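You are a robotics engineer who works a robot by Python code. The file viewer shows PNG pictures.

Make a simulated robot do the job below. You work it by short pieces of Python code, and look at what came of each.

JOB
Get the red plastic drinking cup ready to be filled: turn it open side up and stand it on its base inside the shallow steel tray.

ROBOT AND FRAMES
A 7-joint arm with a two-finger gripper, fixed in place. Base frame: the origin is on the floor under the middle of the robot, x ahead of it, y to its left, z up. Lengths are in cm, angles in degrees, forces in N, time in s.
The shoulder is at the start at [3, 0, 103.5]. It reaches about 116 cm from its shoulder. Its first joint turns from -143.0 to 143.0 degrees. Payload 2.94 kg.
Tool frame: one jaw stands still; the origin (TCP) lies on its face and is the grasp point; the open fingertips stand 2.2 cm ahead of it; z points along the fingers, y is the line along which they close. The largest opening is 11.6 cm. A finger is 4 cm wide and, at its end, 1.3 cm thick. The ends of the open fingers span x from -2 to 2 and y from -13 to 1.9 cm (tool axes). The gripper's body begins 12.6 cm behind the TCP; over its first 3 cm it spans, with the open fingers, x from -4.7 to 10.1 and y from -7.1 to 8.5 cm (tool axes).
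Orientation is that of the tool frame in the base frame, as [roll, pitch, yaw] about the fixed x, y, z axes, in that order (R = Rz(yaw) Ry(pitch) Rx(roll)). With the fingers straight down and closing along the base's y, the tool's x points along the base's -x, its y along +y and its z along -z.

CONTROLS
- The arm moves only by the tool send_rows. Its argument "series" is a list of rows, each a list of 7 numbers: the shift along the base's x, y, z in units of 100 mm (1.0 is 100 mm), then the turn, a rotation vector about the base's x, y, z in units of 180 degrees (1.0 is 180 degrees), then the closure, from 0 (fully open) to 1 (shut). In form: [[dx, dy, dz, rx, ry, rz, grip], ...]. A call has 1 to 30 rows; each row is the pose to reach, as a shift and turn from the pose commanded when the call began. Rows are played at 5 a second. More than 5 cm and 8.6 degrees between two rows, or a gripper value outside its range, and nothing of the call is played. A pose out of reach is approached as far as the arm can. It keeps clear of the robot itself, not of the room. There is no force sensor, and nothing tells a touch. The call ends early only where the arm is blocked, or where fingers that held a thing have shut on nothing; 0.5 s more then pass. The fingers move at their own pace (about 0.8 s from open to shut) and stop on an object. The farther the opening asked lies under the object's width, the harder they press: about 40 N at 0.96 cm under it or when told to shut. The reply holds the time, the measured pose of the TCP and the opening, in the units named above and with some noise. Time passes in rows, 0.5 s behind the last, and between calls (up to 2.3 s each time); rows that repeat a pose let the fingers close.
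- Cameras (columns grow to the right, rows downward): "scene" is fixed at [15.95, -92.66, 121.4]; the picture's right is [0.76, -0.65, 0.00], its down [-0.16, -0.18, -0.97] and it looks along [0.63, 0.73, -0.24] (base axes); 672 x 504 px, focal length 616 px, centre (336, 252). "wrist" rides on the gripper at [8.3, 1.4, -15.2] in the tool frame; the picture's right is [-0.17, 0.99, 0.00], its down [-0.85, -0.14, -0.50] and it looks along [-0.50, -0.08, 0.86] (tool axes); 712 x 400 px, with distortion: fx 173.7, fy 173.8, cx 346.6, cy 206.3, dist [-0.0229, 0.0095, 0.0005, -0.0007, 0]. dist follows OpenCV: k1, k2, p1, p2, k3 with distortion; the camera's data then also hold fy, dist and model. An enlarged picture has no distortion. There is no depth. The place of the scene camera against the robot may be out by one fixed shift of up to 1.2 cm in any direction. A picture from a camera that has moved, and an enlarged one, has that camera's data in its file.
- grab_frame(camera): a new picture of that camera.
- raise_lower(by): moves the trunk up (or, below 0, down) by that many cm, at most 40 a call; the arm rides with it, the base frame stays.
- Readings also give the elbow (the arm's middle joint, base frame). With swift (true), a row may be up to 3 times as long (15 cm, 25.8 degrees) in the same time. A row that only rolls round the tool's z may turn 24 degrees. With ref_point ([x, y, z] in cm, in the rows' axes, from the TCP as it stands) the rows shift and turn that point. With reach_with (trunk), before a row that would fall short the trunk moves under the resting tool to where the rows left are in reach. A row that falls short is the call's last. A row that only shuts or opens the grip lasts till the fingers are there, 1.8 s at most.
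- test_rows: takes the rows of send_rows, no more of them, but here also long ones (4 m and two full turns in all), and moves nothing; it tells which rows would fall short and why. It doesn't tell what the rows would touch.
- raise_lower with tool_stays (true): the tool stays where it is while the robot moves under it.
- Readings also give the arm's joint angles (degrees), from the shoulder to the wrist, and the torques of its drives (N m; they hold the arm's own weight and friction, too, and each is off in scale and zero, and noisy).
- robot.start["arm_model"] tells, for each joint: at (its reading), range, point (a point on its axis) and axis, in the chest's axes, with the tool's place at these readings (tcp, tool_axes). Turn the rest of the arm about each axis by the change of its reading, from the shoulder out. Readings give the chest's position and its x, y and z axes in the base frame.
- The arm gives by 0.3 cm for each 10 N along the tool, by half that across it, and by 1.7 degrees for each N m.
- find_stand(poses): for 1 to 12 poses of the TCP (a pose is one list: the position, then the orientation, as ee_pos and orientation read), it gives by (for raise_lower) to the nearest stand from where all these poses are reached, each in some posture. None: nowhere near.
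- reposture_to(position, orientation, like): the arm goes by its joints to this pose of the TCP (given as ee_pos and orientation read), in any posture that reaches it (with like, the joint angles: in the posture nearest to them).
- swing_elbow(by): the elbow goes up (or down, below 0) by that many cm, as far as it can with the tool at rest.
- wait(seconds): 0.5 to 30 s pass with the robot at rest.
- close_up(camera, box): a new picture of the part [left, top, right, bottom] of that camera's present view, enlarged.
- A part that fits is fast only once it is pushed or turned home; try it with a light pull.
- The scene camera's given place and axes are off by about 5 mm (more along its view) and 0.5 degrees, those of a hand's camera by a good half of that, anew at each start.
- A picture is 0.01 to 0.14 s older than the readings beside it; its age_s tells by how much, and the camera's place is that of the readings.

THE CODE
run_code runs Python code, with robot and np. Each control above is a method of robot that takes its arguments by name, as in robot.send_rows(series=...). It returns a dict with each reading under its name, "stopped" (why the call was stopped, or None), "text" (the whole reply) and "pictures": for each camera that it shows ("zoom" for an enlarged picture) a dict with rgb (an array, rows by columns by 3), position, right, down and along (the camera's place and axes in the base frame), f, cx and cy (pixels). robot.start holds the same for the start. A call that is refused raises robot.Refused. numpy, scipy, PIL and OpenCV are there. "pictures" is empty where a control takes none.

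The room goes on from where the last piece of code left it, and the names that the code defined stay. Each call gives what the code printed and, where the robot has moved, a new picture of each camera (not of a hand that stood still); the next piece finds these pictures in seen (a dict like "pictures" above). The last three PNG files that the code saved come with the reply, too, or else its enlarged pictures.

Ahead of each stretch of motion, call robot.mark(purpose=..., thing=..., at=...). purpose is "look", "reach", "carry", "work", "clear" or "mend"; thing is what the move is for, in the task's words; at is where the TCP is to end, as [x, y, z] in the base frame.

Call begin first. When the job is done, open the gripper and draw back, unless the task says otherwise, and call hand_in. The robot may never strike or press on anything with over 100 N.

Request:
begin()

```text
The code runs in /workdir/runs/start0.
t: 0.0
ee_pos: [58.36, -1.91, 122.64]
orientation: [180.0, 0.0, -180.0]
finger_gap: 11.58
joint angles: [-10.0, 11.7, 6.8, 9.2, -11.7, 35.7, -1.5]
joint torques: [-0.42, -19.24, -3.18, -3.68, -0.02, 0.13, -0.02]
elbow: [35.59, -1.41, 153.24]
trunk travel left (down, up): [-21.4, 27.6]
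chest position: [0.22, 0.04, 111.91]
chest axes: [[1.0, 0.0002, -0.0019], [-0.0002, 1.0, 0.0001], [0.0019, -0.0001, 1.0]]
at 0 s; pictures: scene, wrist
```

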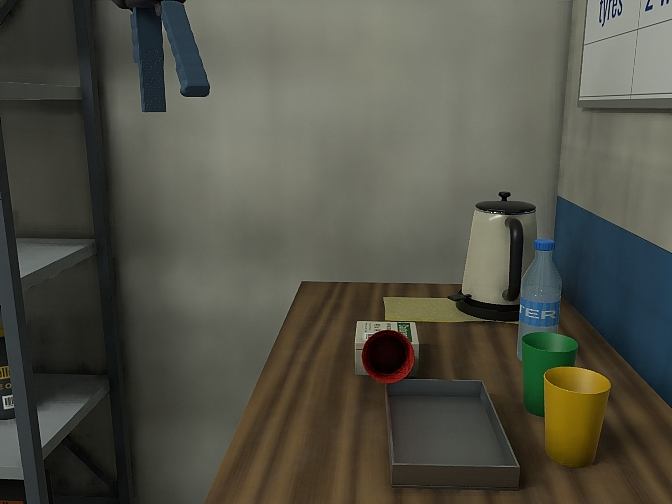

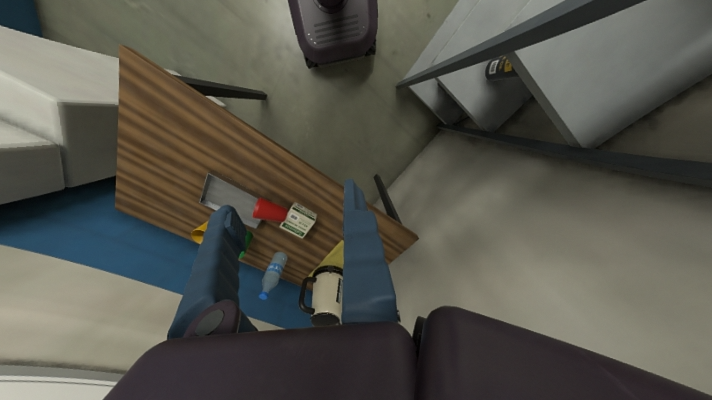

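```python
from PIL import Image
import cv2, json
s=robot.start
print({k:v for k,v in s.items() if k not in('pictures','text')})
for k,p in s['pictures'].items():
    print(k,{a:b for a,b in p.items() if a!='rgb'})
z1=robot.close_up(camera='scene',box=[330,300,460,400])
z2=robot.close_up(camera='scene',box=[330,290,630,504])
z3=robot.close_up(camera='wrist',box=[180,150,340,270])
for z in (z1,z2,z3):
    print({a:b for a,b in z['pictures']['zoom'].items() if a!='rgb'}, z['pictures']['zoom']['rgb'].shape)
```

```text
{'stopped': None, 't': 0.0, 'ee_pos': [58.36, -1.91, 122.64], 'orientation': [180.0, 0.0, -180.0], 'finger_gap': 11.58, 'joint angles': [-10.0, 11.7, 6.8, 9.2, -11.7, 35.7, -1.5], 'joint torques': [-0.42, -19.24, -3.18, -3.68, -0.02, 0.13, -0.02], 'elbow': [35.59, -1.41, 153.24], 'trunk travel left (down, up)': [-21.4, 27.6], 'chest position': [0.22, 0.04, 111.91], 'chest axes': [[1.0, 0.0002, -0.0019], [-0.0002, 1.0, 0.0001], [0.0019, -0.0001, 1.0]], 'arm_model': {'at': [-9.95, 11.68, 6.83, 9.19, -11.67, 35.67, -1.48], 'range': [[-141.0, 141.0], [-24.0, 37.0], [-36.0, 36.0], [-17.0, 37.0], [-164.0, 164.0], [-39.0, 39.0], [-172.0, 172.0]], 'point': [[2.81, 0.01, -8.4], [6.79, 0.71, 13.05], [14.59, 1.26, 24.19], [35.1, -1.38, 41.29], [41.61, -1.55, 43.31], [57.88, -1.97, 37.42], [57.9, -1.97, 31.42]], 'axis': [[0.0019, -0.0001, -1.0], [-0.5184, 2.9549, -0.0011], [1.6152, 0.2829, -1.145], [-0.1388, 3.9221, 0.7733], [0.955, -0.0245, 0.2957], [0.0768, 2.999, 0.0004], [0.0033, 0.0001, -1.0]], 'slides': [False, False, False, False, False, False, False], 'tcp': [57.97, -1.97, 11.12], 'tool_axes': [[-1.0, -0.0002, -0.0033], [-0.0002, 1.0, 0.0001], [0.0033, 0.0001, -1.0]]}}
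scene {'position': array([ 15.95, -92.66, 121.4 ]), 'right': array([ 0.7567, -0.6538,  0.    ]), 'down': array([-0.1563, -0.1809, -0.971 ]), 'along': array([ 0.6348,  0.7347, -0.2391]), 'f': 616.0, 'cx': 336.0, 'cy': 252.0, 'age_s': 0.03}
wrist {'position': array([ 50.14,  -0.56, 137.94]), 'right': array([ 1.657e-01,  9.862e-01, -7.000e-04]), 'down': array([ 0.8512, -0.1426,  0.5052]), 'along': array([ 0.4981, -0.0843, -0.8631]), 'f': 173.7, 'cx': 346.6, 'cy': 206.3, 'fy': 173.8, 'dist': array([-0.0229,  0.0095,  0.0005, -0.0007,  0.    ]), 'model': 'radial', 'age_s': 0.041}
{'position': array([ 15.95, -92.66, 121.4 ]), 'right': array([ 0.7567, -0.6538,  0.    ]), 'down': array([-0.1563, -0.1809, -0.971 ]), 'along': array([ 0.6348,  0.7347, -0.2391]), 'f': 3104.7, 'cx': 38.6, 'cy': -241.9, 'age_s': 0.03} (504, 672, 3)
{'position': array([ 15.95, -92.66, 121.4 ]), 'right': array([ 0.7567, -0.6538,  0.    ]), 'down': array([-0.1563, -0.1809, -0.971 ]), 'along': array([ 0.6348,  0.7347, -0.2391]), 'f': 1379.8, 'cx': 13.4, 'cy': -60.5, 'age_s': 0.03} (504, 672, 3)
{'position': array([ 50.14,  -0.56, 137.94]), 'right': array([ 1.657e-01,  9.862e-01, -7.000e-04]), 'down': array([ 0.8512, -0.1426,  0.5052]), 'along': array([ 0.4981, -0.0843, -0.8631]), 'f': 569.4, 'cx': 642.9, 'cy': 186.8, 'age_s': 0.041} (398, 712, 3)
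at 0 s; pictures: 002_zoom.png, 003_zoom.png, 004_zoom.png
```

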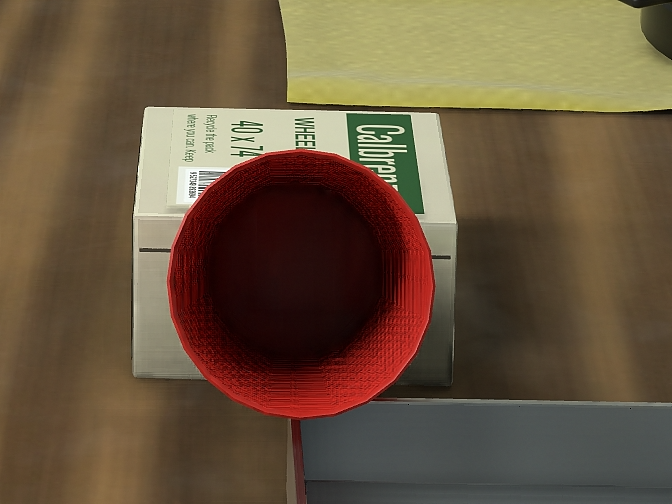

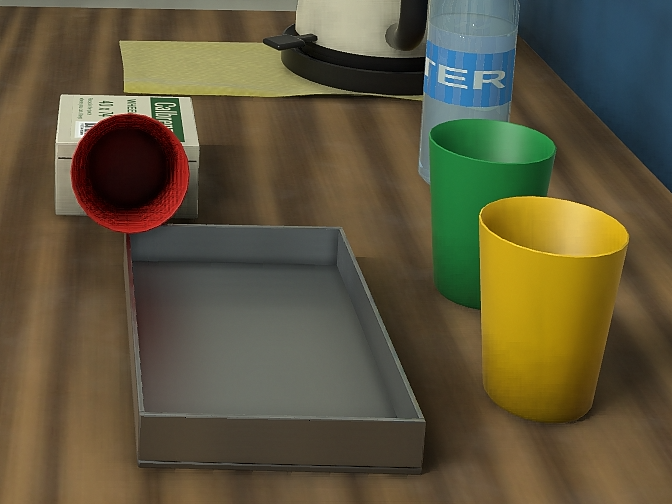

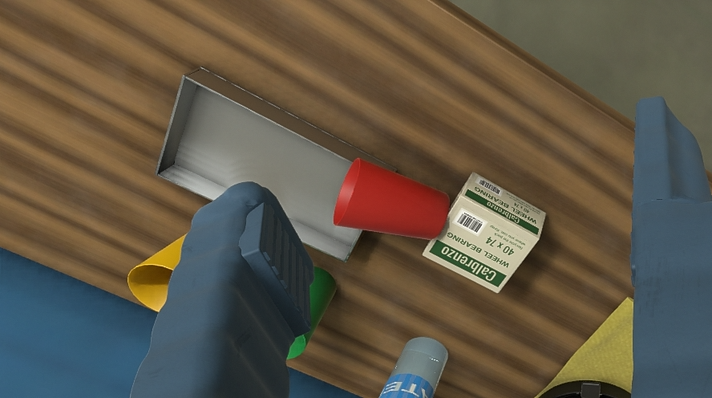

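```python
Z1=z1['pictures']['zoom'];Z2=z2['pictures']['zoom'];Z3=z3['pictures']['zoom']
Z4=robot.close_up(camera='wrist',box=[235,185,325,245])['pictures']['zoom']
Z5=robot.close_up(camera='wrist',box=[190,165,280,235])['pictures']['zoom']
def ray(c,u,v):
    d=c['along']+c['right']*(u-c['cx'])/c['f']+c['down']*(v-c['cy'])/c.get('fy',c['f'])
    return np.array(c['position'],float),d/np.linalg.norm(d)
def tri(*rs):
    A=np.zeros((3,3));b=np.zeros(3)
    for o,d in rs:
        M=np.eye(3)-np.outer(d,d);A+=M;b+=M@o
    p=np.linalg.solve(A,b)
    return p,[float(np.linalg.norm(np.cross(p-o,d))) for o,d in rs]
def proj(c,P):
    P=np.atleast_2d(P)-c['position']
    z=P@c['along']
    return np.c_[c['cx']+c['f']*(P@c['right'])/z,c['cy']+c.get('fy',c['f'])*(P@c['down'])/z]
def onz(c,u,v,z):
    o,d=ray(c,u,v);return o+d*(z-o[2])/d[2]
np.set_printoptions(precision=2,suppress=True)
print('tray near-left',tri(ray(Z2,139,416),ray(Z3,185,75)))
print('tray near-right',tri(ray(Z2,425,421),ray(Z3,157,175)))
print('tray far-right',tri(ray(Z2,342,227),ray(Z3,346,261)))
print('tray near-left bot',tri(ray(Z2,138,467),ray(Z3,201,67)))
print('box top far-left',tri(ray(Z1,146,107),ray(Z3,539,237)))
print('box top far-right',tri(ray(Z1,438,113),ray(Z3,497,293)))
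print('box top near-right',tri(ray(Z1,457,222),ray(Z3,423,254)))
print('box top near-left',tri(ray(Z1,134,215),ray(Z3,464,196)))
print('box bot near-left',tri(ray(Z1,133,377),ray(Z3,473,173)))
```

```text
tray near-left (array([ 61.45, -50.11,  81.55]), [0.3184826757899336, 0.31848267578992956])
tray near-right (array([ 71.78, -59.83,  81.64]), [0.24241982814687446, 0.24241982814683943])
tray far-right (array([ 86.74, -43.88,  81.72]), [0.24632015311472288, 0.24632015311470248])
tray near-left bot (array([ 61.4 , -50.28,  78.79]), [0.4114845322885556, 0.4114845322885623])
box top far-left (array([ 85.33, -18.51,  84.23]), [0.3899988531053789, 0.38999885310538773])
box top far-right (array([ 92.45, -25.61,  84.35]), [0.44510148850136966, 0.44510148850135556])
box top near-right (array([ 85.52, -32.54,  84.26]), [0.3161358816338985, 0.316135881633889])
box top near-left (array([ 78.64, -25.25,  84.13]), [0.4314663014879923, 0.431466301488009])
box bot near-left (array([ 78.49, -25.58,  78.8 ]), [0.555232675657296, 0.5552326756573029])
at 0 s; pictures: 005_zoom.png, 006_zoom.png
```

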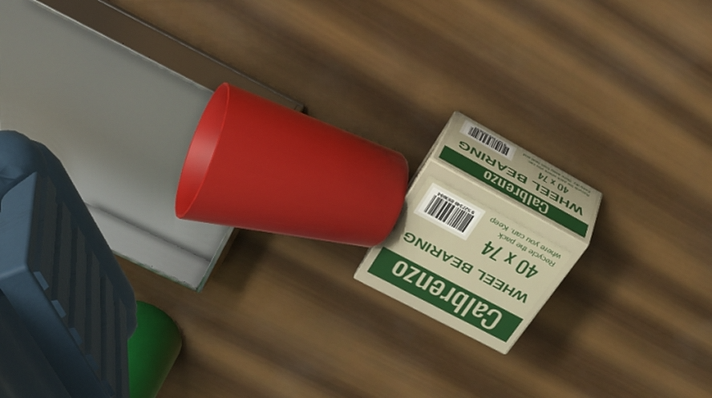

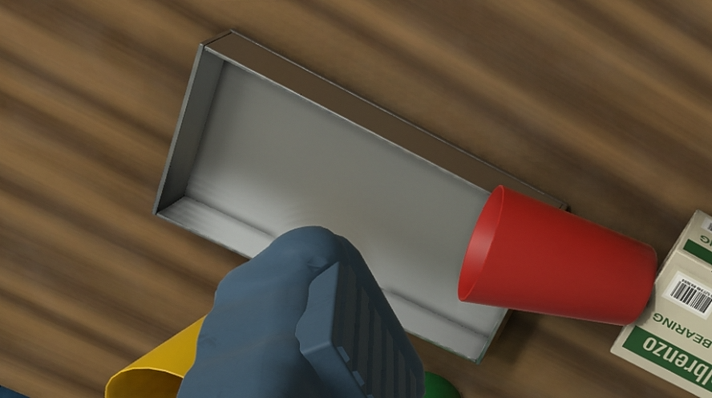

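```python
from scipy.optimize import least_squares
from scipy.spatial.transform import Rotation as Rot
def redmask(c):
    im=c['rgb'].astype(int);r,g,b=im[...,0],im[...,1],im[...,2]
    m=((r>2.2*g)&(r>2.0*b)&(r>12)).astype(np.uint8)
    m=cv2.morphologyEx(m,cv2.MORPH_OPEN,np.ones((7,7),np.uint8))
    cs,_=cv2.findContours(m,cv2.RETR_EXTERNAL,cv2.CHAIN_APPROX_NONE)
    return max(cs,key=cv2.contourArea)[:,0,:].astype(float)
def axis(az,el):
    az,el=np.radians([az,el]);return np.array([np.cos(el)*np.cos(az),np.cos(el)*np.sin(az),np.sin(el)])
def circ(c,a,r,n=72):
    u=np.cross(a,[0.01,0.02,1]);u/=np.linalg.norm(u);v=np.cross(a,u)
    t=np.linspace(0,2*np.pi,n,endpoint=False)
    return c+r*(np.outer(np.cos(t),u)+np.outer(np.sin(t),v))
def cone(x):
    c=x[:3];a=axis(x[3],x[4]);R,r,L=x[5:8]
    return circ(c,a,R),circ(c-a*L,a,r)
def sd(poly,pts):
    poly=poly.astype(np.float32).reshape(-1,1,2)
    return np.array([cv2.pointPolygonTest(poly,(float(p[0]),float(p[1])),True) for p in pts])
def hull(c,x):
    A,B=cone(x);return cv2.convexHull(proj(c,np.r_[A,B]).astype(np.float32))[:,0,:]
c1=redmask(Z1);c1=c1[c1[:,1]<412][::8];c4=redmask(Z4)[::6]
rim4=np.array([[229,100],[226,125],[219,152],[206,181],[193,204]],float)
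def res(x):
    return np.r_[sd(hull(Z1,x),c1)/3104*90,sd(hull(Z4,x),c4)/Z4['f']*65,sd(proj(Z4,cone(x)[0]),rim4)/Z4['f']*65*2]
x0=np.array([74,-36,85,-130,10,3.9,2.8,11.])
f=least_squares(res,x0,diff_step=1e-3,loss='soft_l1',f_scale=.1);X=f.x;print(X,np.std(f.fun))
a=axis(X[3],X[4]);print('base',X[:3]-a*X[7],'low',cone(X)[1][:,2].min(),cone(X)[0][:,2].min())
def draw(c,polys,name):
    im=c['rgb'].copy()
    for P in polys: cv2.polylines(im,[np.round(proj(c,P)*8).astype(np.int32)],True,(0,255,255),1,cv2.LINE_AA,3)
    Image.fromarray(im).save(name)
draw(Z1,cone(X),'a.png');draw(Z4,cone(X),'b.png')
for n,(u,v) in dict(yellow_base=(538,398),green_base=(485,285),bottle=(465,172)).items(): print(n,onz(Z2,u,v,78.8))
for n,(u,v) in dict(yellow_top=(554,226),green_top=(492,141)).items(): print(n,onz(Z2,u,v,78.8+X[7]))
```

```text
[  74.75  -35.99   86.25 -138.81   17.14    3.7     2.62    9.86] 0.30496434272647066
base [ 81.84 -29.78  83.34] low 80.84080206553352 82.71384718933722
yellow_base [ 81.97 -60.35  78.8 ]
green_base [ 91.42 -51.5   78.8 ]
bottle [106.51 -40.8   78.8 ]
yellow_top [ 82.72 -59.9   88.66]
green_top [ 91.11 -51.28  88.66]
at 0 s; pictures: a.png, b.png
```

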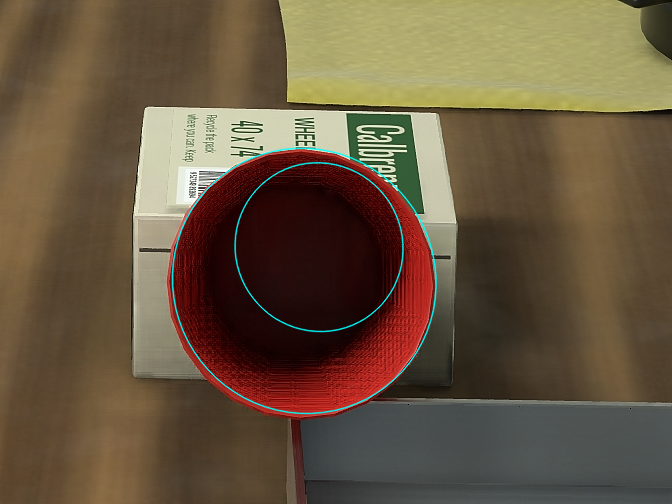

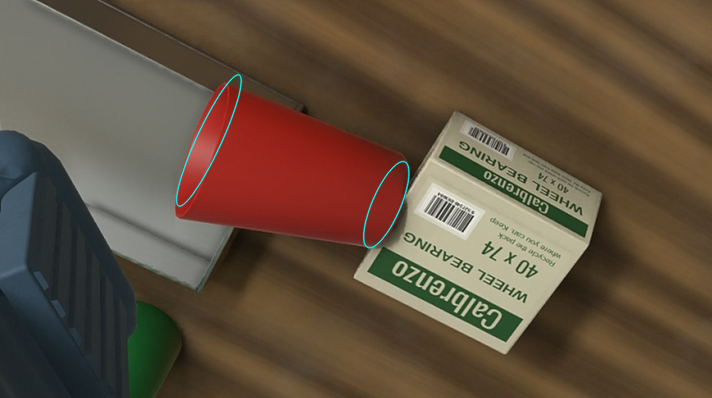

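```python
def sh(c,d):
    c=dict(c);c['position']=np.array(c['position'])+d;return c
pairs=[(Z2,139,416,Z5,202,44),(Z2,425,421,Z5,153,213),(Z2,342,227,Z5,479,364),(Z2,138,467,Z5,232,30),
(Z1,146,107,Z4,588,245),(Z1,438,113,Z4,506,354),(Z1,457,222,Z4,354,277),(Z1,133,377,Z4,457,111)]
bot1=np.array([[295,183],[207,270],[295,359],[382,271],[233,210],[357,333]],float)
def res2(x):
    d=x[8:11];S1=sh(Z1,d)
    r=[sd(hull(S1,x),c1)/3104*90,sd(hull(Z4,x),c4)/Z4['f']*65,sd(proj(Z4,cone(x)[0]),rim4)/Z4['f']*65*2]
    a=axis(x[3],x[4])
    r.append(sd(proj(S1,circ(x[:3]-a*(x[7]-.4),a,x[11])),bot1)/3104*90*2)
    r.append([tri(ray(sh(p[0],d),p[1],p[2]),ray(*p[3:]))[1][0]*2 for p in pairs])
    r.append(d*.3)
    return np.concatenate(r)
def jac(fun,st):
    return lambda x: np.array([(fun(x+np.eye(len(x))[i]*st)-fun(x-np.eye(len(x))[i]*st))/(2*st) for i in range(len(x))]).T
f=least_squares(res2,np.r_[X,0,0,0,2.6],jac=jac(res2,.02),loss='soft_l1',f_scale=.1);X=f.x;print(X,np.std(f.fun))
a=axis(X[3],X[4]);print('base',X[:3]-a*X[7],'low',cone(X)[1][:,2].min(),cone(X)[0][:,2].min())
D=X[8:11]
for p in pairs: print(tri(ray(sh(p[0],D),p[1],p[2]),ray(*p[3:])))
draw(sh(Z1,D),cone(X),'a.png');draw(Z4,cone(X),'b.png')
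```

```text
[  75.26  -36.43   86.37 -135.13   20.91    3.68    2.63    9.95    0.98
   -0.11   -0.02    2.69] 0.2100636217734151
base [ 81.85 -29.87  82.82] low 80.35530784126321 82.92845837749213
(array([ 61.77, -50.42,  81.66]), [0.05514958091976276, 0.055149580919767655])
(array([ 71.92, -60.15,  81.79]), [0.13869820836697971, 0.13869820836696933])
(array([ 87.15, -44.19,  81.75]), [0.012478732755560516, 0.012478732755566962])
(array([ 61.78, -50.5 ,  78.84]), [0.004984024828978298, 0.004984024828965916])
(array([ 85.88, -18.76,  84.16]), [0.10913089071034354, 0.10913089071035592])
(array([ 92.97, -25.79,  84.19]), [0.08688223689479613, 0.08688223689478677])
(array([ 85.91, -32.88,  84.24]), [0.009047141495485701, 0.00904714149544622])
(array([ 78.87, -25.78,  78.7 ]), [0.08509104127485345, 0.0850910412748616])
at 0 s; pictures: a.png, b.png
```

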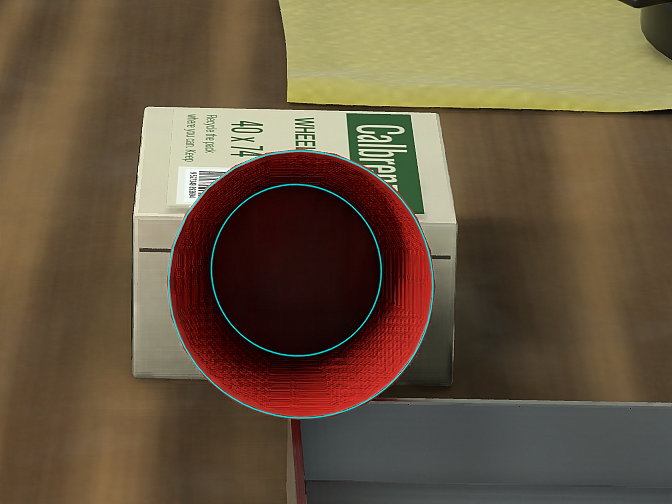

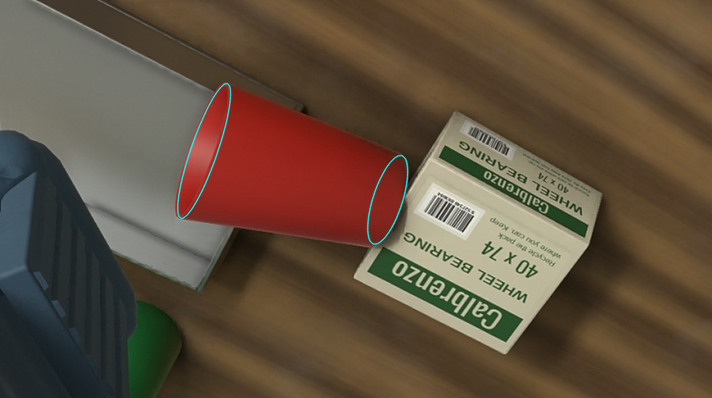

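```python
G1=robot.close_up(camera='scene',box=[90,0,250,120])['pictures']['zoom']
G2=robot.close_up(camera='wrist',box=[150,160,450,340])['pictures']['zoom']
def toolR(az,phi):
    h=axis(az,0);zz=np.array([0,0,1.]);p=np.radians(phi)
    z=np.cos(p)*h+np.sin(p)*zz;x=-np.sin(p)*h+np.cos(p)*zz
    return Rot.from_matrix(np.c_[x,np.cross(z,x),z])
def eul(R): return list(map(float,R.as_euler('xyz',degrees=True)))
tc=np.array([74.46,-47.3,79.1])
for phi in(-90,-100,-110):
    Rg=toolR(-135,phi);pg=X[:3]-a*3.8+Rg.apply([0,3.6,0])
    print(phi,'grasp',pg,robot.find_stand(poses=[list(pg)+eul(Rg)])['text'])
    for az in(-135,-110,-90,-70,-45):
        Rp=toolR(az,phi+69);pp=tc+[0,0,6.1]+Rp.apply([0,3.4,0])
        print('   ',az,pp,robot.find_stand(poses=[list(pg)+eul(Rg),list(pp)+eul(Rp)])['text'])
```

```text
-90 grasp [ 75.23 -31.38  85.01] by: None
    -135 [ 72.06 -44.9   85.2 ] by: None
    -110 [ 71.27 -46.14  85.2 ] by: None
    -90 [ 71.06 -47.3   85.2 ] by: None
    -70 [ 71.27 -48.46  85.2 ] by: None
    -45 [ 72.06 -49.7   85.2 ] by: None
-100 grasp [ 75.23 -31.38  85.01] by: None
    -135 [ 72.06 -44.9   85.2 ] by: None
    -110 [ 71.27 -46.14  85.2 ] by: None
    -90 [ 71.06 -47.3   85.2 ] by: None
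    -70 [ 71.27 -48.46  85.2 ] by: None
    -45 [ 72.06 -49.7   85.2 ] by: None
-110 grasp [ 75.23 -31.38  85.01] by: None
    -135 [ 72.06 -44.9   85.2 ] by: None
    -110 [ 71.27 -46.14  85.2 ] by: None
    -90 [ 71.06 -47.3   85.2 ] by: None
    -70 [ 71.27 -48.46  85.2 ] by: None
    -45 [ 72.06 -49.7   85.2 ] by: None
at 0 s; pictures: scene, wrist, 007_zoom.png, 008_zoom.png
```

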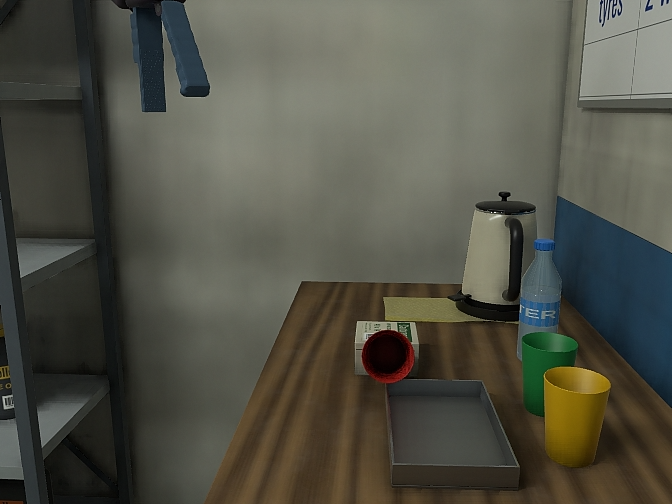

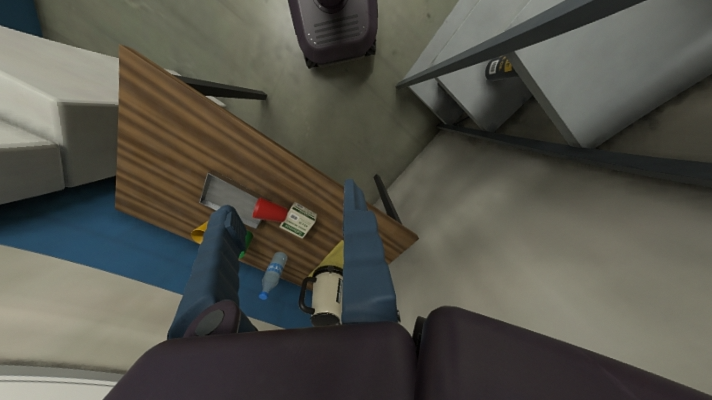

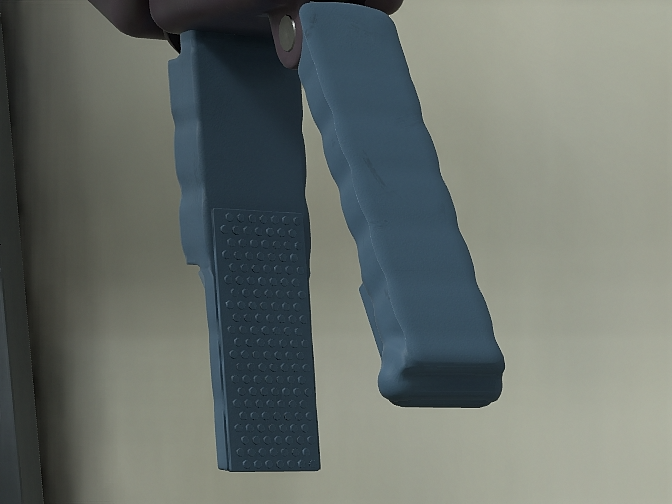

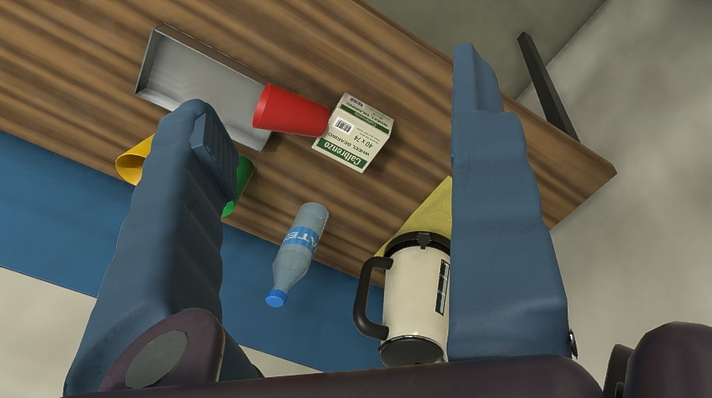

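```python
import time
AM=s['arm_model']
def fk(q,chest=np.array(s['chest position']),CA=np.array(s['chest axes']).T,full=False):
    R=np.eye(3);t=np.zeros(3);pts=[]
    for i in range(7):
        p=np.array(AM['point'][i]);pts.append(chest+CA@(R@p+t))
        Ri=Rot.from_rotvec(np.array(AM['axis'][i])*np.radians(q[i]-AM['at'][i])).as_matrix()
        t=t+R@(p-Ri@p);R=R@Ri
    P=chest+CA@(R@np.array(AM['tcp'])+t);RR=CA@R@np.array(AM['tool_axes']).T
    return (P,RR,np.array(pts)) if full else (P,RR)
print(fk(AM['at']))
P0=np.array(s['ee_pos']);R0=Rot.from_euler('xyz',s['orientation'],degrees=True)
def row(P,R,g,Pc=None,Rc=None):
    Pc=P0 if Pc is None else Pc;Rc=R0 if Rc is None else Rc
    return [float(v) for v in np.r_[(np.array(P)-Pc)/10,(R*Rc.inv()).as_rotvec()/np.pi,g]]
for phi in (-90,-110,-130):
    Rg=toolR(-135,phi);pg=X[:3]-a*3.8+Rg.apply([0,3.6,0])
    t0=time.time();r=robot.test_rows(series=[row(pg,Rg,0)]);print(phi,r['text'],time.time()-t0)
print({k:v for k,v in r.items() if k!='pictures'})
print(robot.find_stand(poses=[list(P0)+eul(R0)])['text'])
```

```text
(array([ 58.21,  -1.92, 122.92]), array([[-1., -0.,  0.],
       [-0.,  1.,  0.],
       [-0.,  0., -1.]]))
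-90 would fall short: row 1 (row 1: the arm can't take that pose from this posture; short by 10.9 cm and 9.0 degrees; no clear posture reaches the last pose from here; it does with the tool turned by [-11.0, -11.0, 0.0] degrees about the base axes; with reach_with the robot looks for a place from which the rows are in reach) 0.6632392406463623
-110 would fall short: row 1 (row 1: the arm can't take that pose from this posture; short by 3.5 cm and 3.0 degrees; no clear posture reaches the last pose from here; it does with the tool turned by [-10.0, -10.0, -5.0] degrees about the base axes; with reach_with the robot looks for a place from which the rows are in reach) 0.8805487155914307
-130 would fall short: row 1 (row 1: the arm can't take that pose from this posture; short by 1.2 cm and 1.0 degrees; no clear posture reaches the last pose from here; it does with the tool turned by [-8.0, -8.0, -10.0] degrees about the base axes; with reach_with the robot looks for a place from which the rows are in reach) 0.81252121925354
{'stopped': None, 'text': "would fall short: row 1 (row 1: the arm can't take that pose from this posture; short by 1.2 cm and 1.0 degrees; no clear posture reaches the last pose from here; it does with the tool turned by [-8.0, -8.0, -10.0] degrees about the base axes; with reach_with the robot looks for a place from which the rows are in reach)", 'would fall short': "row 1 (row 1: the arm can't take that pose from this posture; short by 1.2 cm and 1.0 degrees; no clear posture reaches the last pose from here; it does with the tool turned by [-8.0, -8.0, -10.0] degrees about the base axes; with reach_with the robot looks for a place from which the rows are in reach)"}
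by: 0.0
at 0 s; pictures: scene, wrist
```

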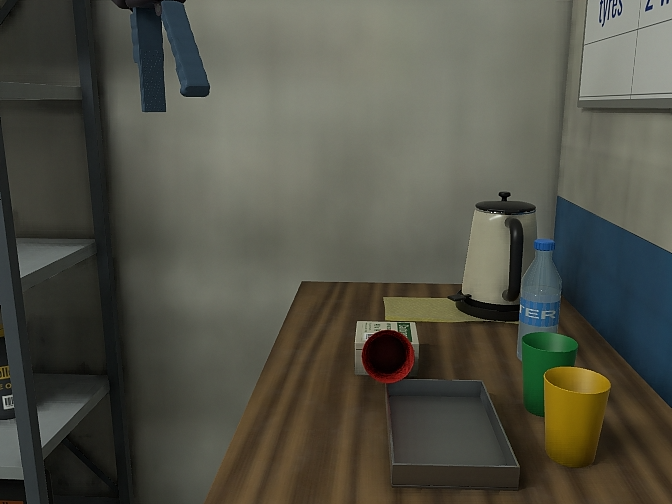

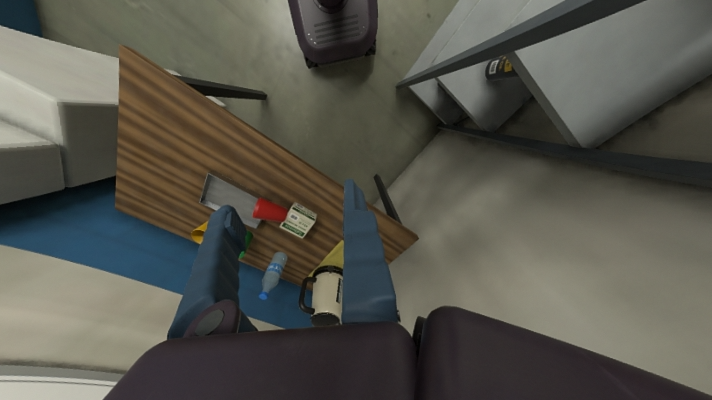

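```python
RG=np.array(AM['range']);CH0=np.array(s['chest position'])
def ik(P,R,q0,dz=0):
    def r(q):
        p,M=fk(q,CH0+[0,0,dz]);return np.r_[p-P,Rot.from_matrix(M@R.as_matrix().T).as_rotvec()*57.3,0.02*(q-np.array(q0))/(RG[:,1]-RG[:,0])*10]
    f=least_squares(r,np.clip(q0,RG[:,0]+.1,RG[:,1]-.1),bounds=(RG[:,0],RG[:,1]));return f.x,np.linalg.norm(f.fun[:6])
def graspR(X,th,psi):
    a=axis(X[3],X[4]);return Rot.from_rotvec(a*np.radians(psi))*toolR(X[3],-th-(90-X[4]))
for th in (30,40):
  for psi in (20,30,40,50):
    Rg=graspR(X,th,psi);pg=X[:3]-a*3.8+Rg.apply([0,3.6,0])
    print(th,psi,pg,Rg.apply([0,0,1]))
    for dz in (-15,0):
        print('    ',dz,*ik(pg,Rg,AM['at'],dz))
    print('    ',robot.test_rows(series=[row(pg,Rg,0)])['text'][:150])
for th in (30,40):
  for az in (-100,-80,-60,-45):
    Rp=toolR(az,-th);pp=tc+[0,0,6.1]+Rp.apply([0,3.4,0])
    print('place',th,az,*ik(pp,Rp,AM['at'],0),robot.test_rows(series=[row(pp,Rp,0)])['text'][:150])
```

```text
30 20 [ 75.08 -31.84  83.86] [ 0.33 -0.09 -0.94]
     -15 [ 22.47  27.39   1.71  -4.4    3.5   31.57 -78.55] 2.318974685940074
     0 [ 22.52  31.72   1.69  -4.4    4.22  27.06 -79.19] 4.230484041048173
     every row is in reach
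30 30 [ 75.12 -32.17  83.33] [ 0.45 -0.17 -0.88]
     -15 [ 17.54  25.79   4.81   0.08   1.3   24.62 -85.56] 0.00044888870464204414
     0 [ 22.17  32.5    1.54  -4.41   2.76  23.75 -83.36] 1.698299687650321
     every row is in reach
30 40 [ 75.24 -32.56  82.85] [ 0.56 -0.23 -0.8 ]
     -15 [ 14.9   24.05   6.99   5.43  -0.09  16.26 -92.31] 0.00015046458543685568
     0 [ 19.18  32.1    3.58  -1.57   3.51  17.69 -89.9 ] 0.0007431961966394096
     every row is in reach
30 50 [ 75.44 -32.98  82.44] [ 0.66 -0.28 -0.7 ]
     -15 [ 17.14  23.84   6.12   8.37   2.73   9.74 -99.8 ] 0.00029051810444881047
     0 [ 21.42  31.35   2.47   2.4    5.    10.26 -97.03] 0.0002561700848972434
     every row is in reach
40 20 [ 75.08 -31.84  83.86] [ 0.43  0.06 -0.9 ]
     -15 [ 26.07  27.66   2.96  -4.18  15.21  30.87 -83.65] 1.9484884813438952
     0 [ 26.44  32.02   2.74  -4.18  16.49  26.44 -86.75] 4.0839258147038935
     every row is in reach
40 30 [ 75.12 -32.17  83.33] [ 0.53 -0.01 -0.85]
     -15 [ 21.7   26.05   6.11   0.27  14.67  24.51 -95.59] 0.00038434386026891957
     0 [ 26.57  32.75   2.65  -4.2   16.92  23.47 -93.74] 1.9086940920053503
     every row is in reach
40 40 [ 75.24 -32.56  82.85] [ 0.62 -0.07 -0.78]
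     -15 [  19.5    24.55    8.73    5.14   17.96   17.4  -110.7 ] 0.0001948710687197782
     0 [  27.06   33.65    2.66   -4.18   19.02   20.29 -102.06] 0.2501839606072116
     every row is in reach
40 50 [ 75.44 -32.98  82.44] [ 0.71 -0.12 -0.69]
     -15 [  15.73   25.39    2.44   14.13 -101.78   -2.48   12.18] 0.0003951412453225723
     0 [  24.87   34.31   -3.03    6.85 -122.08   -2.4    33.5 ] 0.0028075377497470615
     every row is in reach
place 30 -100 [ 15.72  33.82  -3.65  -1.22 -60.52  27.68 -83.69] 13.262037257768252 would fall short: row 1 (row 1: joint 6 at its end (1 is at the shoulder); short by 24.6 cm and 39.0 degrees; no clear posture reaches the last pose f
place 30 -80 [ 18.29  34.6   -3.44  -1.42 -61.73  21.7  -93.98] 7.472687182458247 every row is in reach
place 30 -60 [  22.12   35.41   -1.99   -3.03  -52.37   15.51 -115.45] 3.258042519261319 every row is in reach
place 30 -45 [  24.17   34.07    1.42   10.3  -144.94    8.85  -22.39] 1.8526159846136074 every row is in reach
place 40 -100 [ 17.67  32.92  -2.93  -2.24 -49.88  28.02 -91.46] 12.331711929013697 would fall short: row 1 (row 1: the arm can't take that pose from this posture; short by 18.8 cm and 29.0 degrees; no clear posture reaches the last p
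place 40 -80 [  20.05   33.51   -2.42   -2.7   -47.23   22.94 -107.39] 7.1663755479806905 every row is in reach
place 40 -60 [  24.16   33.92   -1.05   -3.75  -34.82   18.23 -132.16] 3.44199382216236 every row is in reach
place 40 -45 [  18.94   32.15    6.58   12.3  -153.02    5.8   -16.5 ] 3.549107073075187 every row is in reach
at 0 s; pictures: scene, wrist
```

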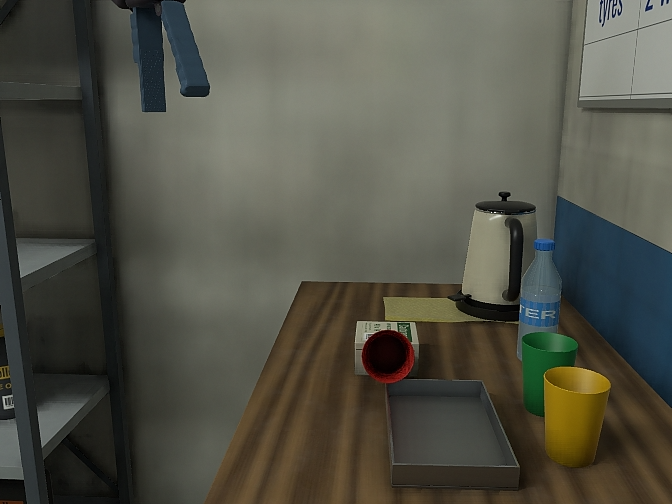

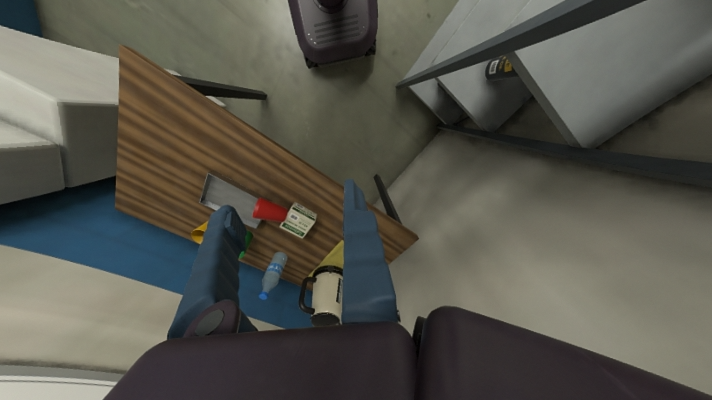

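```python
def totool(p): return R0.inv().apply(np.array(p)-P0)
def ontoolx(c,u,v,x):
    o,d=ray(c,u,v);o=totool(o);d=R0.inv().apply(d);return o+d*(x-o[0])/d[0]
p,e=tri(ray(sh(G1,D),287,35),ray(G2,157,358));print('pivot',totool(p),e)
print('fixed tip',ontoolx(G2,455,45,1.8), totool(tri(ray(sh(G1,D),231,471),ray(G2,453,62))[0]))
G3=robot.close_up(camera='wrist',box=[170,195,290,275])['pictures']['zoom']
for x in (1.3,1.8):
  for uv in [(243,208),(244,260),(266,200),(268,262)]: print(x,uv,ontoolx(Z3,*uv,x))
print(proj(sh(G1,D),P0+R0.apply([[2,0,2.2],[-2,0,2.2],[2,-13,0],[-2,-13,0]])),proj(G1,P0+R0.apply([[2,0,2.2],[-2,0,2.2]])))
im=G2['rgb'].copy()
for y in range(-14,3,2):
    for z in range(-12,5,2):
        u,v=proj(G2,P0+R0.apply([1.7,y,z]))[0]
        cv2.circle(im,(int(u),int(v)),2,(255,255,0) if (y==0 or z==0) else (0,255,255),-1)
Image.fromarray(im).save('a.png');Image.fromarray(G3['rgb']).save('b.png')
```

```text
pivot [  0.75  -6.31 -11.11] [0.04904527414083447, 0.049045274140844766]
fixed tip [1.8  0.1  1.09] [ 0.62 -0.13  2.83]
1.3 (243, 208) [  1.3  -11.74  -1.18]
1.3 (244, 260) [ 1.3  -9.82 -4.07]
1.3 (266, 200) [  1.3  -11.2   -0.87]
1.3 (268, 262) [ 1.3  -9.03 -4.32]
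1.8 (243, 208) [  1.8 -10.8  -2.2]
1.8 (244, 260) [ 1.8  -9.02 -4.88]
1.8 (266, 200) [  1.8  -10.3   -1.92]
1.8 (268, 262) [ 1.8  -8.28 -5.11]
[[201.78 448.45]
 [306.93 447.73]
 [367.9  380.24]
 [480.61 381.48]] [[229.44 449.01]
 [333.25 448.27]]
at 0 s; pictures: a.png, b.png
```

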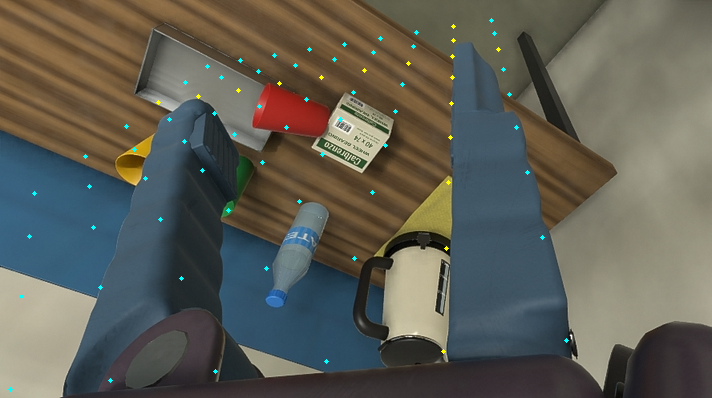

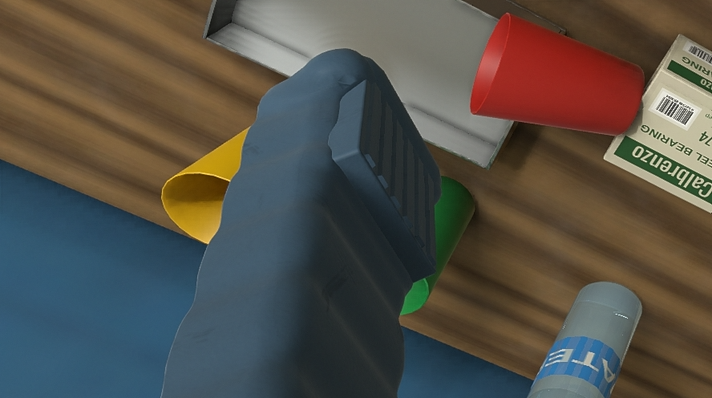

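```python
for x,uvs in((1.4,[(366,80),(360,150)]),(-1.4,[(440,178),(435,275)])):
    print([ontoolx(G3,*uv,x) for uv in uvs])
from scipy.spatial.transform import Slerp
TH,PSI,DG=30,28,3.8
Rg=graspR(X,TH,PSI);cg=X[:3]-a*DG;pg=cg+Rg.apply([0,3.7,0])
pre=cg+Rg.apply([0,5.2,-10])
for az in(-80,-70,-60,-50):
    Rp=toolR(az,-TH);pp=tc+[0,0,6.15]+Rp.apply([0,3.45,0])
    sl=Slerp([0,1],Rot.concatenate([Rg,Rp]))
    seq=[(pre,Rg),(pg,Rg),(pg+[-1,-1,4],Rg)]+[((1-u)*(pg+[-1,-1,8])+u*(pp+[0,0,7]),sl(u)) for u in(.25,.5,.75,1)]+[(pp,Rp),(pp+Rp.apply([0,.8,-8])+[0,0,2],Rp),(pp+Rp.apply([0,.8,-16])+[0,0,10],Rp)]
    print(az,np.degrees((Rp*Rg.inv()).magnitude()),robot.test_rows(series=[row(p,R,0) for p,R in seq])['text'])
print(pre,eul(Rg),np.degrees((Rg*R0.inv()).magnitude()))
```

```text
[array([  1.4 , -11.  ,  -1.22]), array([ 1.4 , -9.5 , -3.82])]
[array([ -1.4 , -11.07,  -0.76]), array([-1.4 , -9.49, -3.9 ])]
-80 73.60232843937725 every row is in reach
-70 77.3257815961694 every row is in reach
-60 81.947762360785 every row is in reach
-50 87.32222784069101 every row is in reach
[ 69.67 -29.78  91.66] [-153.83847133091197, 5.927596504837484, -121.47773490270689] 62.6246123290093
at 0 s; pictures: scene, wrist
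```

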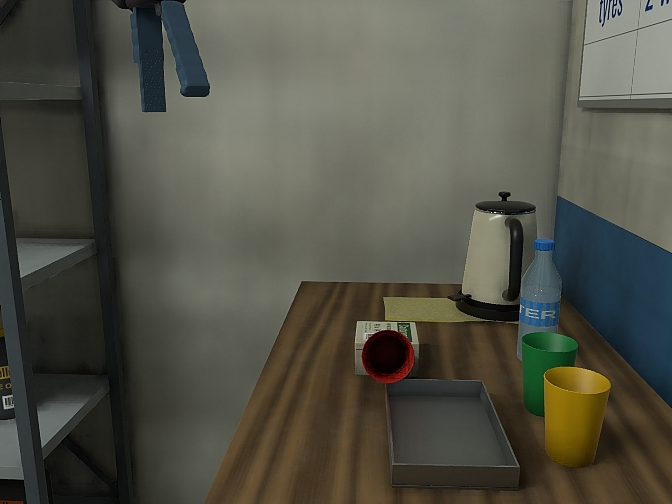

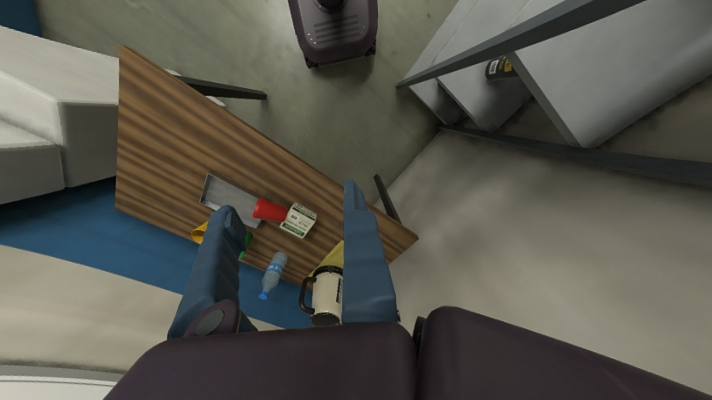

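```python
Pc,Rc=P0.copy(),R0
def ease(n):
    u=np.arange(1,n+1)/n;return u*u*(3-2*u)
def play(path,test=True,**kw):
    global Pc,Rc,last
    rows=[row(p,R,g,Pc,Rc) for p,R,g in path]
    if test:
        t=robot.test_rows(series=rows)['text']
        if 'every row is in reach' not in t: print('NOT MOVED',t);return
    last=robot.send_rows(series=rows,**kw);print(last['text'])
    if last['stopped'] is None: Pc,Rc=np.array(path[-1][0]),path[-1][1]
    else: Pc,Rc=np.array(last['ee_pos']),Rot.from_euler('xyz',last['orientation'],degrees=True)
    print('cmd',Pc,np.array(eul(Rc)))
    return last
def bez(ps,u):
    ps=[np.array(p,float) for p in ps]
    while len(ps)>1: ps=[(1-u)*p+u*q for p,q in zip(ps,ps[1:])]
    return ps[0]
sl=Slerp([0,1],Rot.concatenate([R0,Rg]))
path=[(bez([P0,pre+Rg.apply([0,0,-12]),pre],u),sl(u),0) for u in ease(22)]
robot.mark(purpose='reach',thing='red plastic drinking cup',at=[float(v) for v in pre])
play(path);
```

```text
t: 5.5
ee_pos: [69.76, -29.91, 91.95]
orientation: [-153.9, 5.7, -121.6]
finger_gap: 11.58
joint angles: [3.9, 18.1, 18.9, 17.0, -26.0, 9.2, -77.3]
joint torques: [-0.45, -21.86, -4.8, -3.32, 0.02, -0.46, 0.02]
elbow: [40.08, -19.19, 133.13]
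joints allow a turn about the tool's z of: [260.0, -90.0]
trunk travel left (down, up): [-21.4, 27.6]
chest position: [0.22, -0.18, 112.04]
chest axes: [[1.0, 0.0, -0.0021], [0.0, 1.0, 0.001], [0.0021, -0.001, 1.0]]
cmd [ 69.67 -29.78  91.66] [-153.84    5.93 -121.48]
at 6 s; pictures: scene, wrist
```

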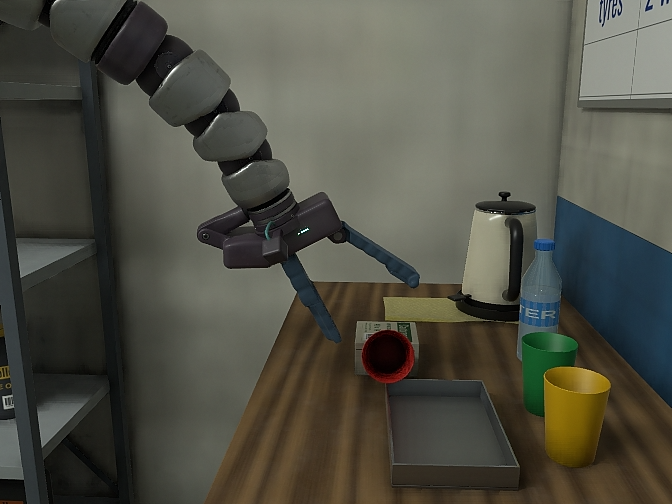

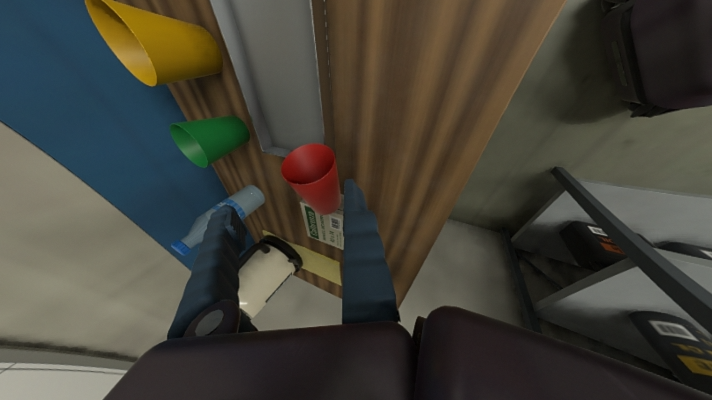

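```python
W1=robot.close_up(camera='wrist',box=[220,135,400,236])['pictures']['zoom']
S2=robot.close_up(camera='scene',box=[270,250,470,400])['pictures']['zoom']
W2=robot.close_up(camera='wrist',box=[70,0,400,186])['pictures']['zoom']
trayT=np.array([[61.77,-50.42,81.7],[71.92,-60.15,81.7],[87.15,-44.19,81.7],[77.0,-34.46,81.7]])
Pm=np.array(last['ee_pos']);Rm=Rot.from_euler('xyz',last['orientation'],degrees=True)
fj=Pm+Rm.apply([[2,0,2.2],[-2,0,2.2],[-2,0,-10],[2,0,-10]])
draw(W1,list(cone(X))+[trayT],'a.png');draw(sh(S2,D),list(cone(X))+[fj],'b.png');draw(W2,[trayT],'c.png')
print({a:b for a,b in W1.items() if a!='rgb'})
```

```text
{'position': array([ 57.82, -33.94, 103.95]), 'right': array([-0.64,  0.64, -0.42]), 'down': array([0.34, 0.73, 0.6 ]), 'along': array([ 0.69,  0.24, -0.68]), 'f': 677.3, 'cx': 500.5, 'cy': 281.1, 'age_s': 0.04}
at 6 s; pictures: a.png, b.png, c.png
```

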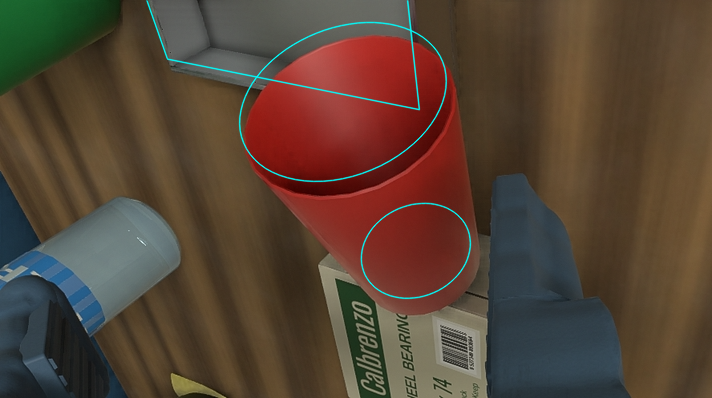

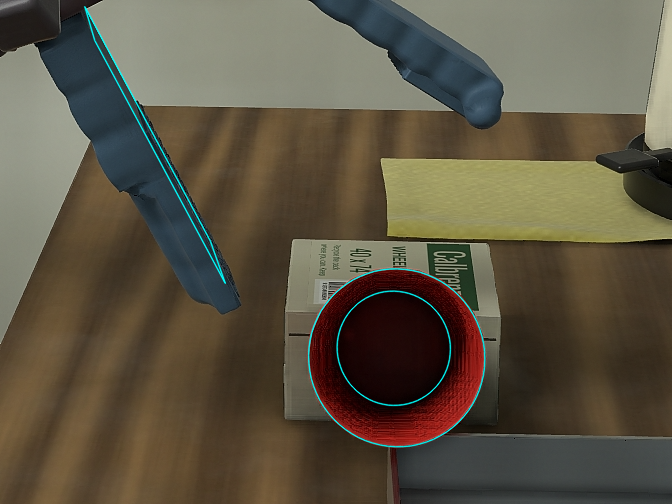

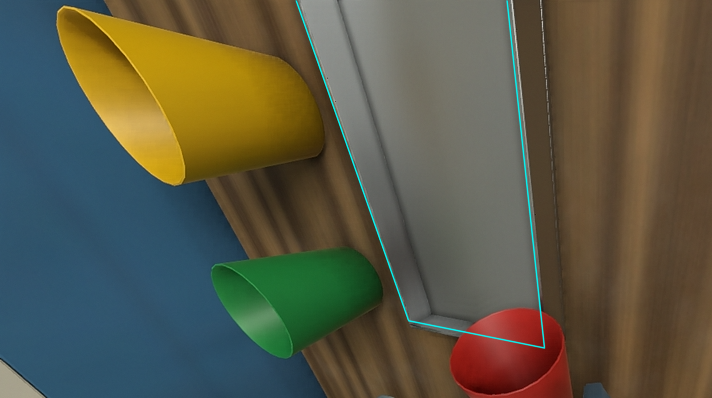

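```python
def adj(c,dp,dr):
    c=dict(c);R=Rot.from_rotvec(np.radians(dr))
    c['position']=np.array(c['position'])+dp
    for k in('right','down','along'): c[k]=R.apply(np.array(c[k]))
    return c
def SC(c,y): return adj(c,y[0:3],y[3:6])
def WC(c,y,R): return adj(c,R.apply(y[6:9]),R.apply(y[9:12]))
R1,P1=Rm,Pm
cw=redmask(W1)
for c,pts,n in((W1,cw,'a.png'),(Z4,c4,'b.png'),(Z1,c1,'c.png')):
    im=c['rgb'].copy()
    for p in pts[::(6 if n=='a.png' else 1)]: cv2.circle(im,(int(p[0]),int(p[1])),1,(0,255,255),-1)
    Image.fromarray(im).save(n)
```

```text
at 6 s; pictures: a.png, b.png, c.png
```

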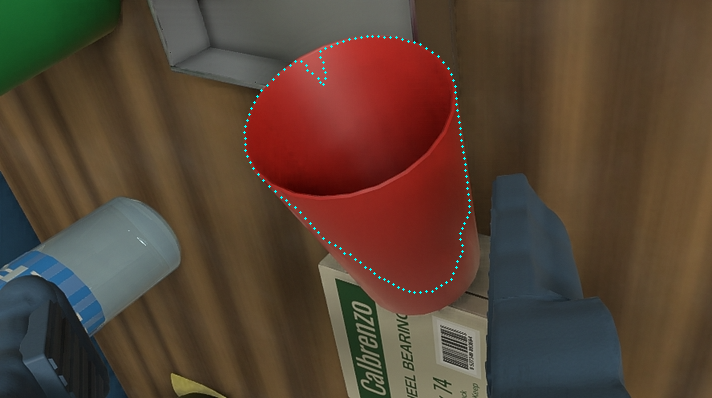

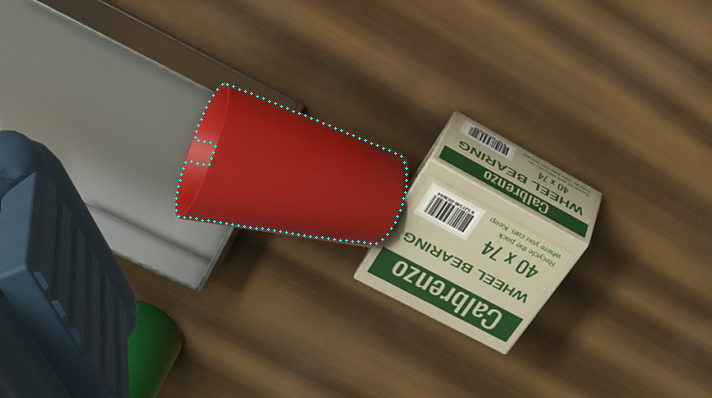

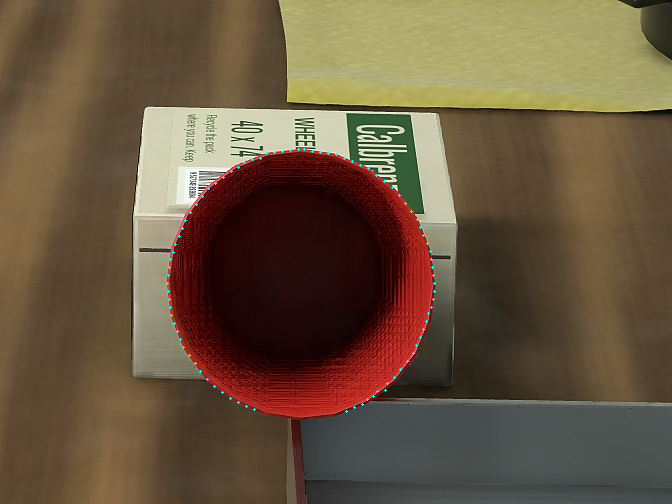

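```python
c4c=c4[~((c4[:,0]>186)&(c4[:,0]<222)&(c4[:,1]>138)&(c4[:,1]<168))][::2]
rimw=np.array([[245,135],[253,103],[281,72],[345,41],[385,36],[425,46],[452,72],[450,116],[425,156],[385,184],[345,194],[300,194],[262,177]],float)
sidew=np.array([[290,211],[320,245],[350,278],[380,305],[415,315],[448,305],[470,285],[479,255],[473,205],[464,150]],float)
feats=[[('s',Z2,139,416),(R0,Z5,202,44)],[('s',Z2,425,421),(R0,Z5,153,213)],[('s',Z2,342,227),(R0,Z5,479,364),(R1,W1,168,67)],
[('s',Z2,138,467),(R0,Z5,232,30)],[('s',Z1,146,107),(R0,Z4,588,245)],[('s',Z1,438,113),(R0,Z4,506,354)],[('s',Z1,457,222),(R0,Z4,354,277),(R1,W1,318,264)],[('s',Z1,133,377),(R0,Z4,457,111)]]
def cam(k,c,y): return SC(c,y) if isinstance(k,str) else WC(c,y,k)
def res3(v):
    x=v[:8];y=v[8:20];rb=v[20];tip=v[21]
    S1=SC(Z1,y);A=WC(Z4,y,R0);B=WC(W1,y,R1);a=axis(x[3],x[4])
    r=[sd(hull(S1,x),c1[::4])/3104*90,sd(hull(A,x),c4c)/A['f']*65*.6,sd(proj(A,cone(x)[0]),rim4)/A['f']*65,
       sd(proj(S1,circ(x[:3]-a*(x[7]-.4),a,rb)),bot1)/3104*90,sd(proj(B,cone(x)[0]),rimw)/B['f']*26*2,sd(hull(B,x),sidew)/B['f']*30*2]
    for ft in feats:
        rs=[ray(cam(k,c,y),u,w) for k,c,u,w in ft];p,_=tri(*rs)
        for o,d in rs: r.append(np.cross(p-o,d)*1.5)
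    r.append((proj(SC(G1,y),P0+R0.apply([0,0,tip]))[0]-[275.5,471])/G1['f']*93)
    r.append((proj(SC(S2,y),P1+R1.apply([0,0,tip]))[0]-[240,305])/S2['f']*87)
    r.append((proj(B,P1+R1.apply([1.8,0,tip]))[0]-[496,176])/B['f']*18*[2,.5])
    r.append(y[:3]/.8*.08);r.append(y[3:6]/.4*.08);r.append(y[6:9]/.25*.08);r.append(y[9:12]/.3*.08);r.append([(tip-2.2)/.2*.08])
    return np.concatenate(r)
f=least_squares(res3,np.r_[X[:8],D,np.zeros(9),2.7,2.2],jac=jac(res3,.02),loss='soft_l1',f_scale=.15);V=f.x
X2,Y=V[:8],V[8:20];print(X2,Y,V[20:],np.std(f.fun),f.fun[-19:-13])
for ft in feats: print(tri(*[ray(cam(k,c,Y),u,w) for k,c,u,w in ft]))
a2=axis(X2[3],X2[4]);print('base',X2[:3]-a2*X2[7],'low',cone(X2)[1][:,2].min())
draw(WC(W1,Y,R1),cone(X2),'a.png');draw(SC(S2,Y),list(cone(X2))+[fj],'b.png');draw(WC(Z4,Y,R0),cone(X2),'c.png')
```

```text
[  74.13  -36.13   88.11 -135.42   20.68    3.57    2.68    9.64] [ 1.01  1.96  0.09 -0.04 -0.64 -0.15  0.18 -0.11 -0.73  0.34  0.42  0.07] [2.61 2.51] 0.06527718530933359 [-0.08  0.06  0.02 -0.29  0.02 -0.04]
(array([ 60.87, -49.93,  83.6 ]), [0.0029631082587529074, 0.0029631082587483555])
(array([ 70.75, -59.33,  83.82]), [0.03956800912858242, 0.03956800912858468])
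(array([ 85.66, -43.76,  83.72]), [0.05550634057468385, 0.06877751597161536, 0.08927635139360716])
(array([ 60.87, -50.01,  80.87]), [0.03430995767854349, 0.03430995767855421])
(array([ 84.58, -18.86,  85.95]), [0.027370031384384694, 0.027370031384378216])
(array([ 91.45, -25.72,  86.04]), [0.003565760604826868, 0.003565760604842467])
(array([ 84.54, -32.66,  86.06]), [0.04714698946100736, 0.014138919437050385, 0.044738976001102125])
(array([ 77.7 , -25.77,  80.63]), [0.005361001456909621, 0.00536100145688293])
base [ 80.56 -29.8   84.71] low 82.19449952092566
at 6 s; pictures: a.png, b.png, c.png
```

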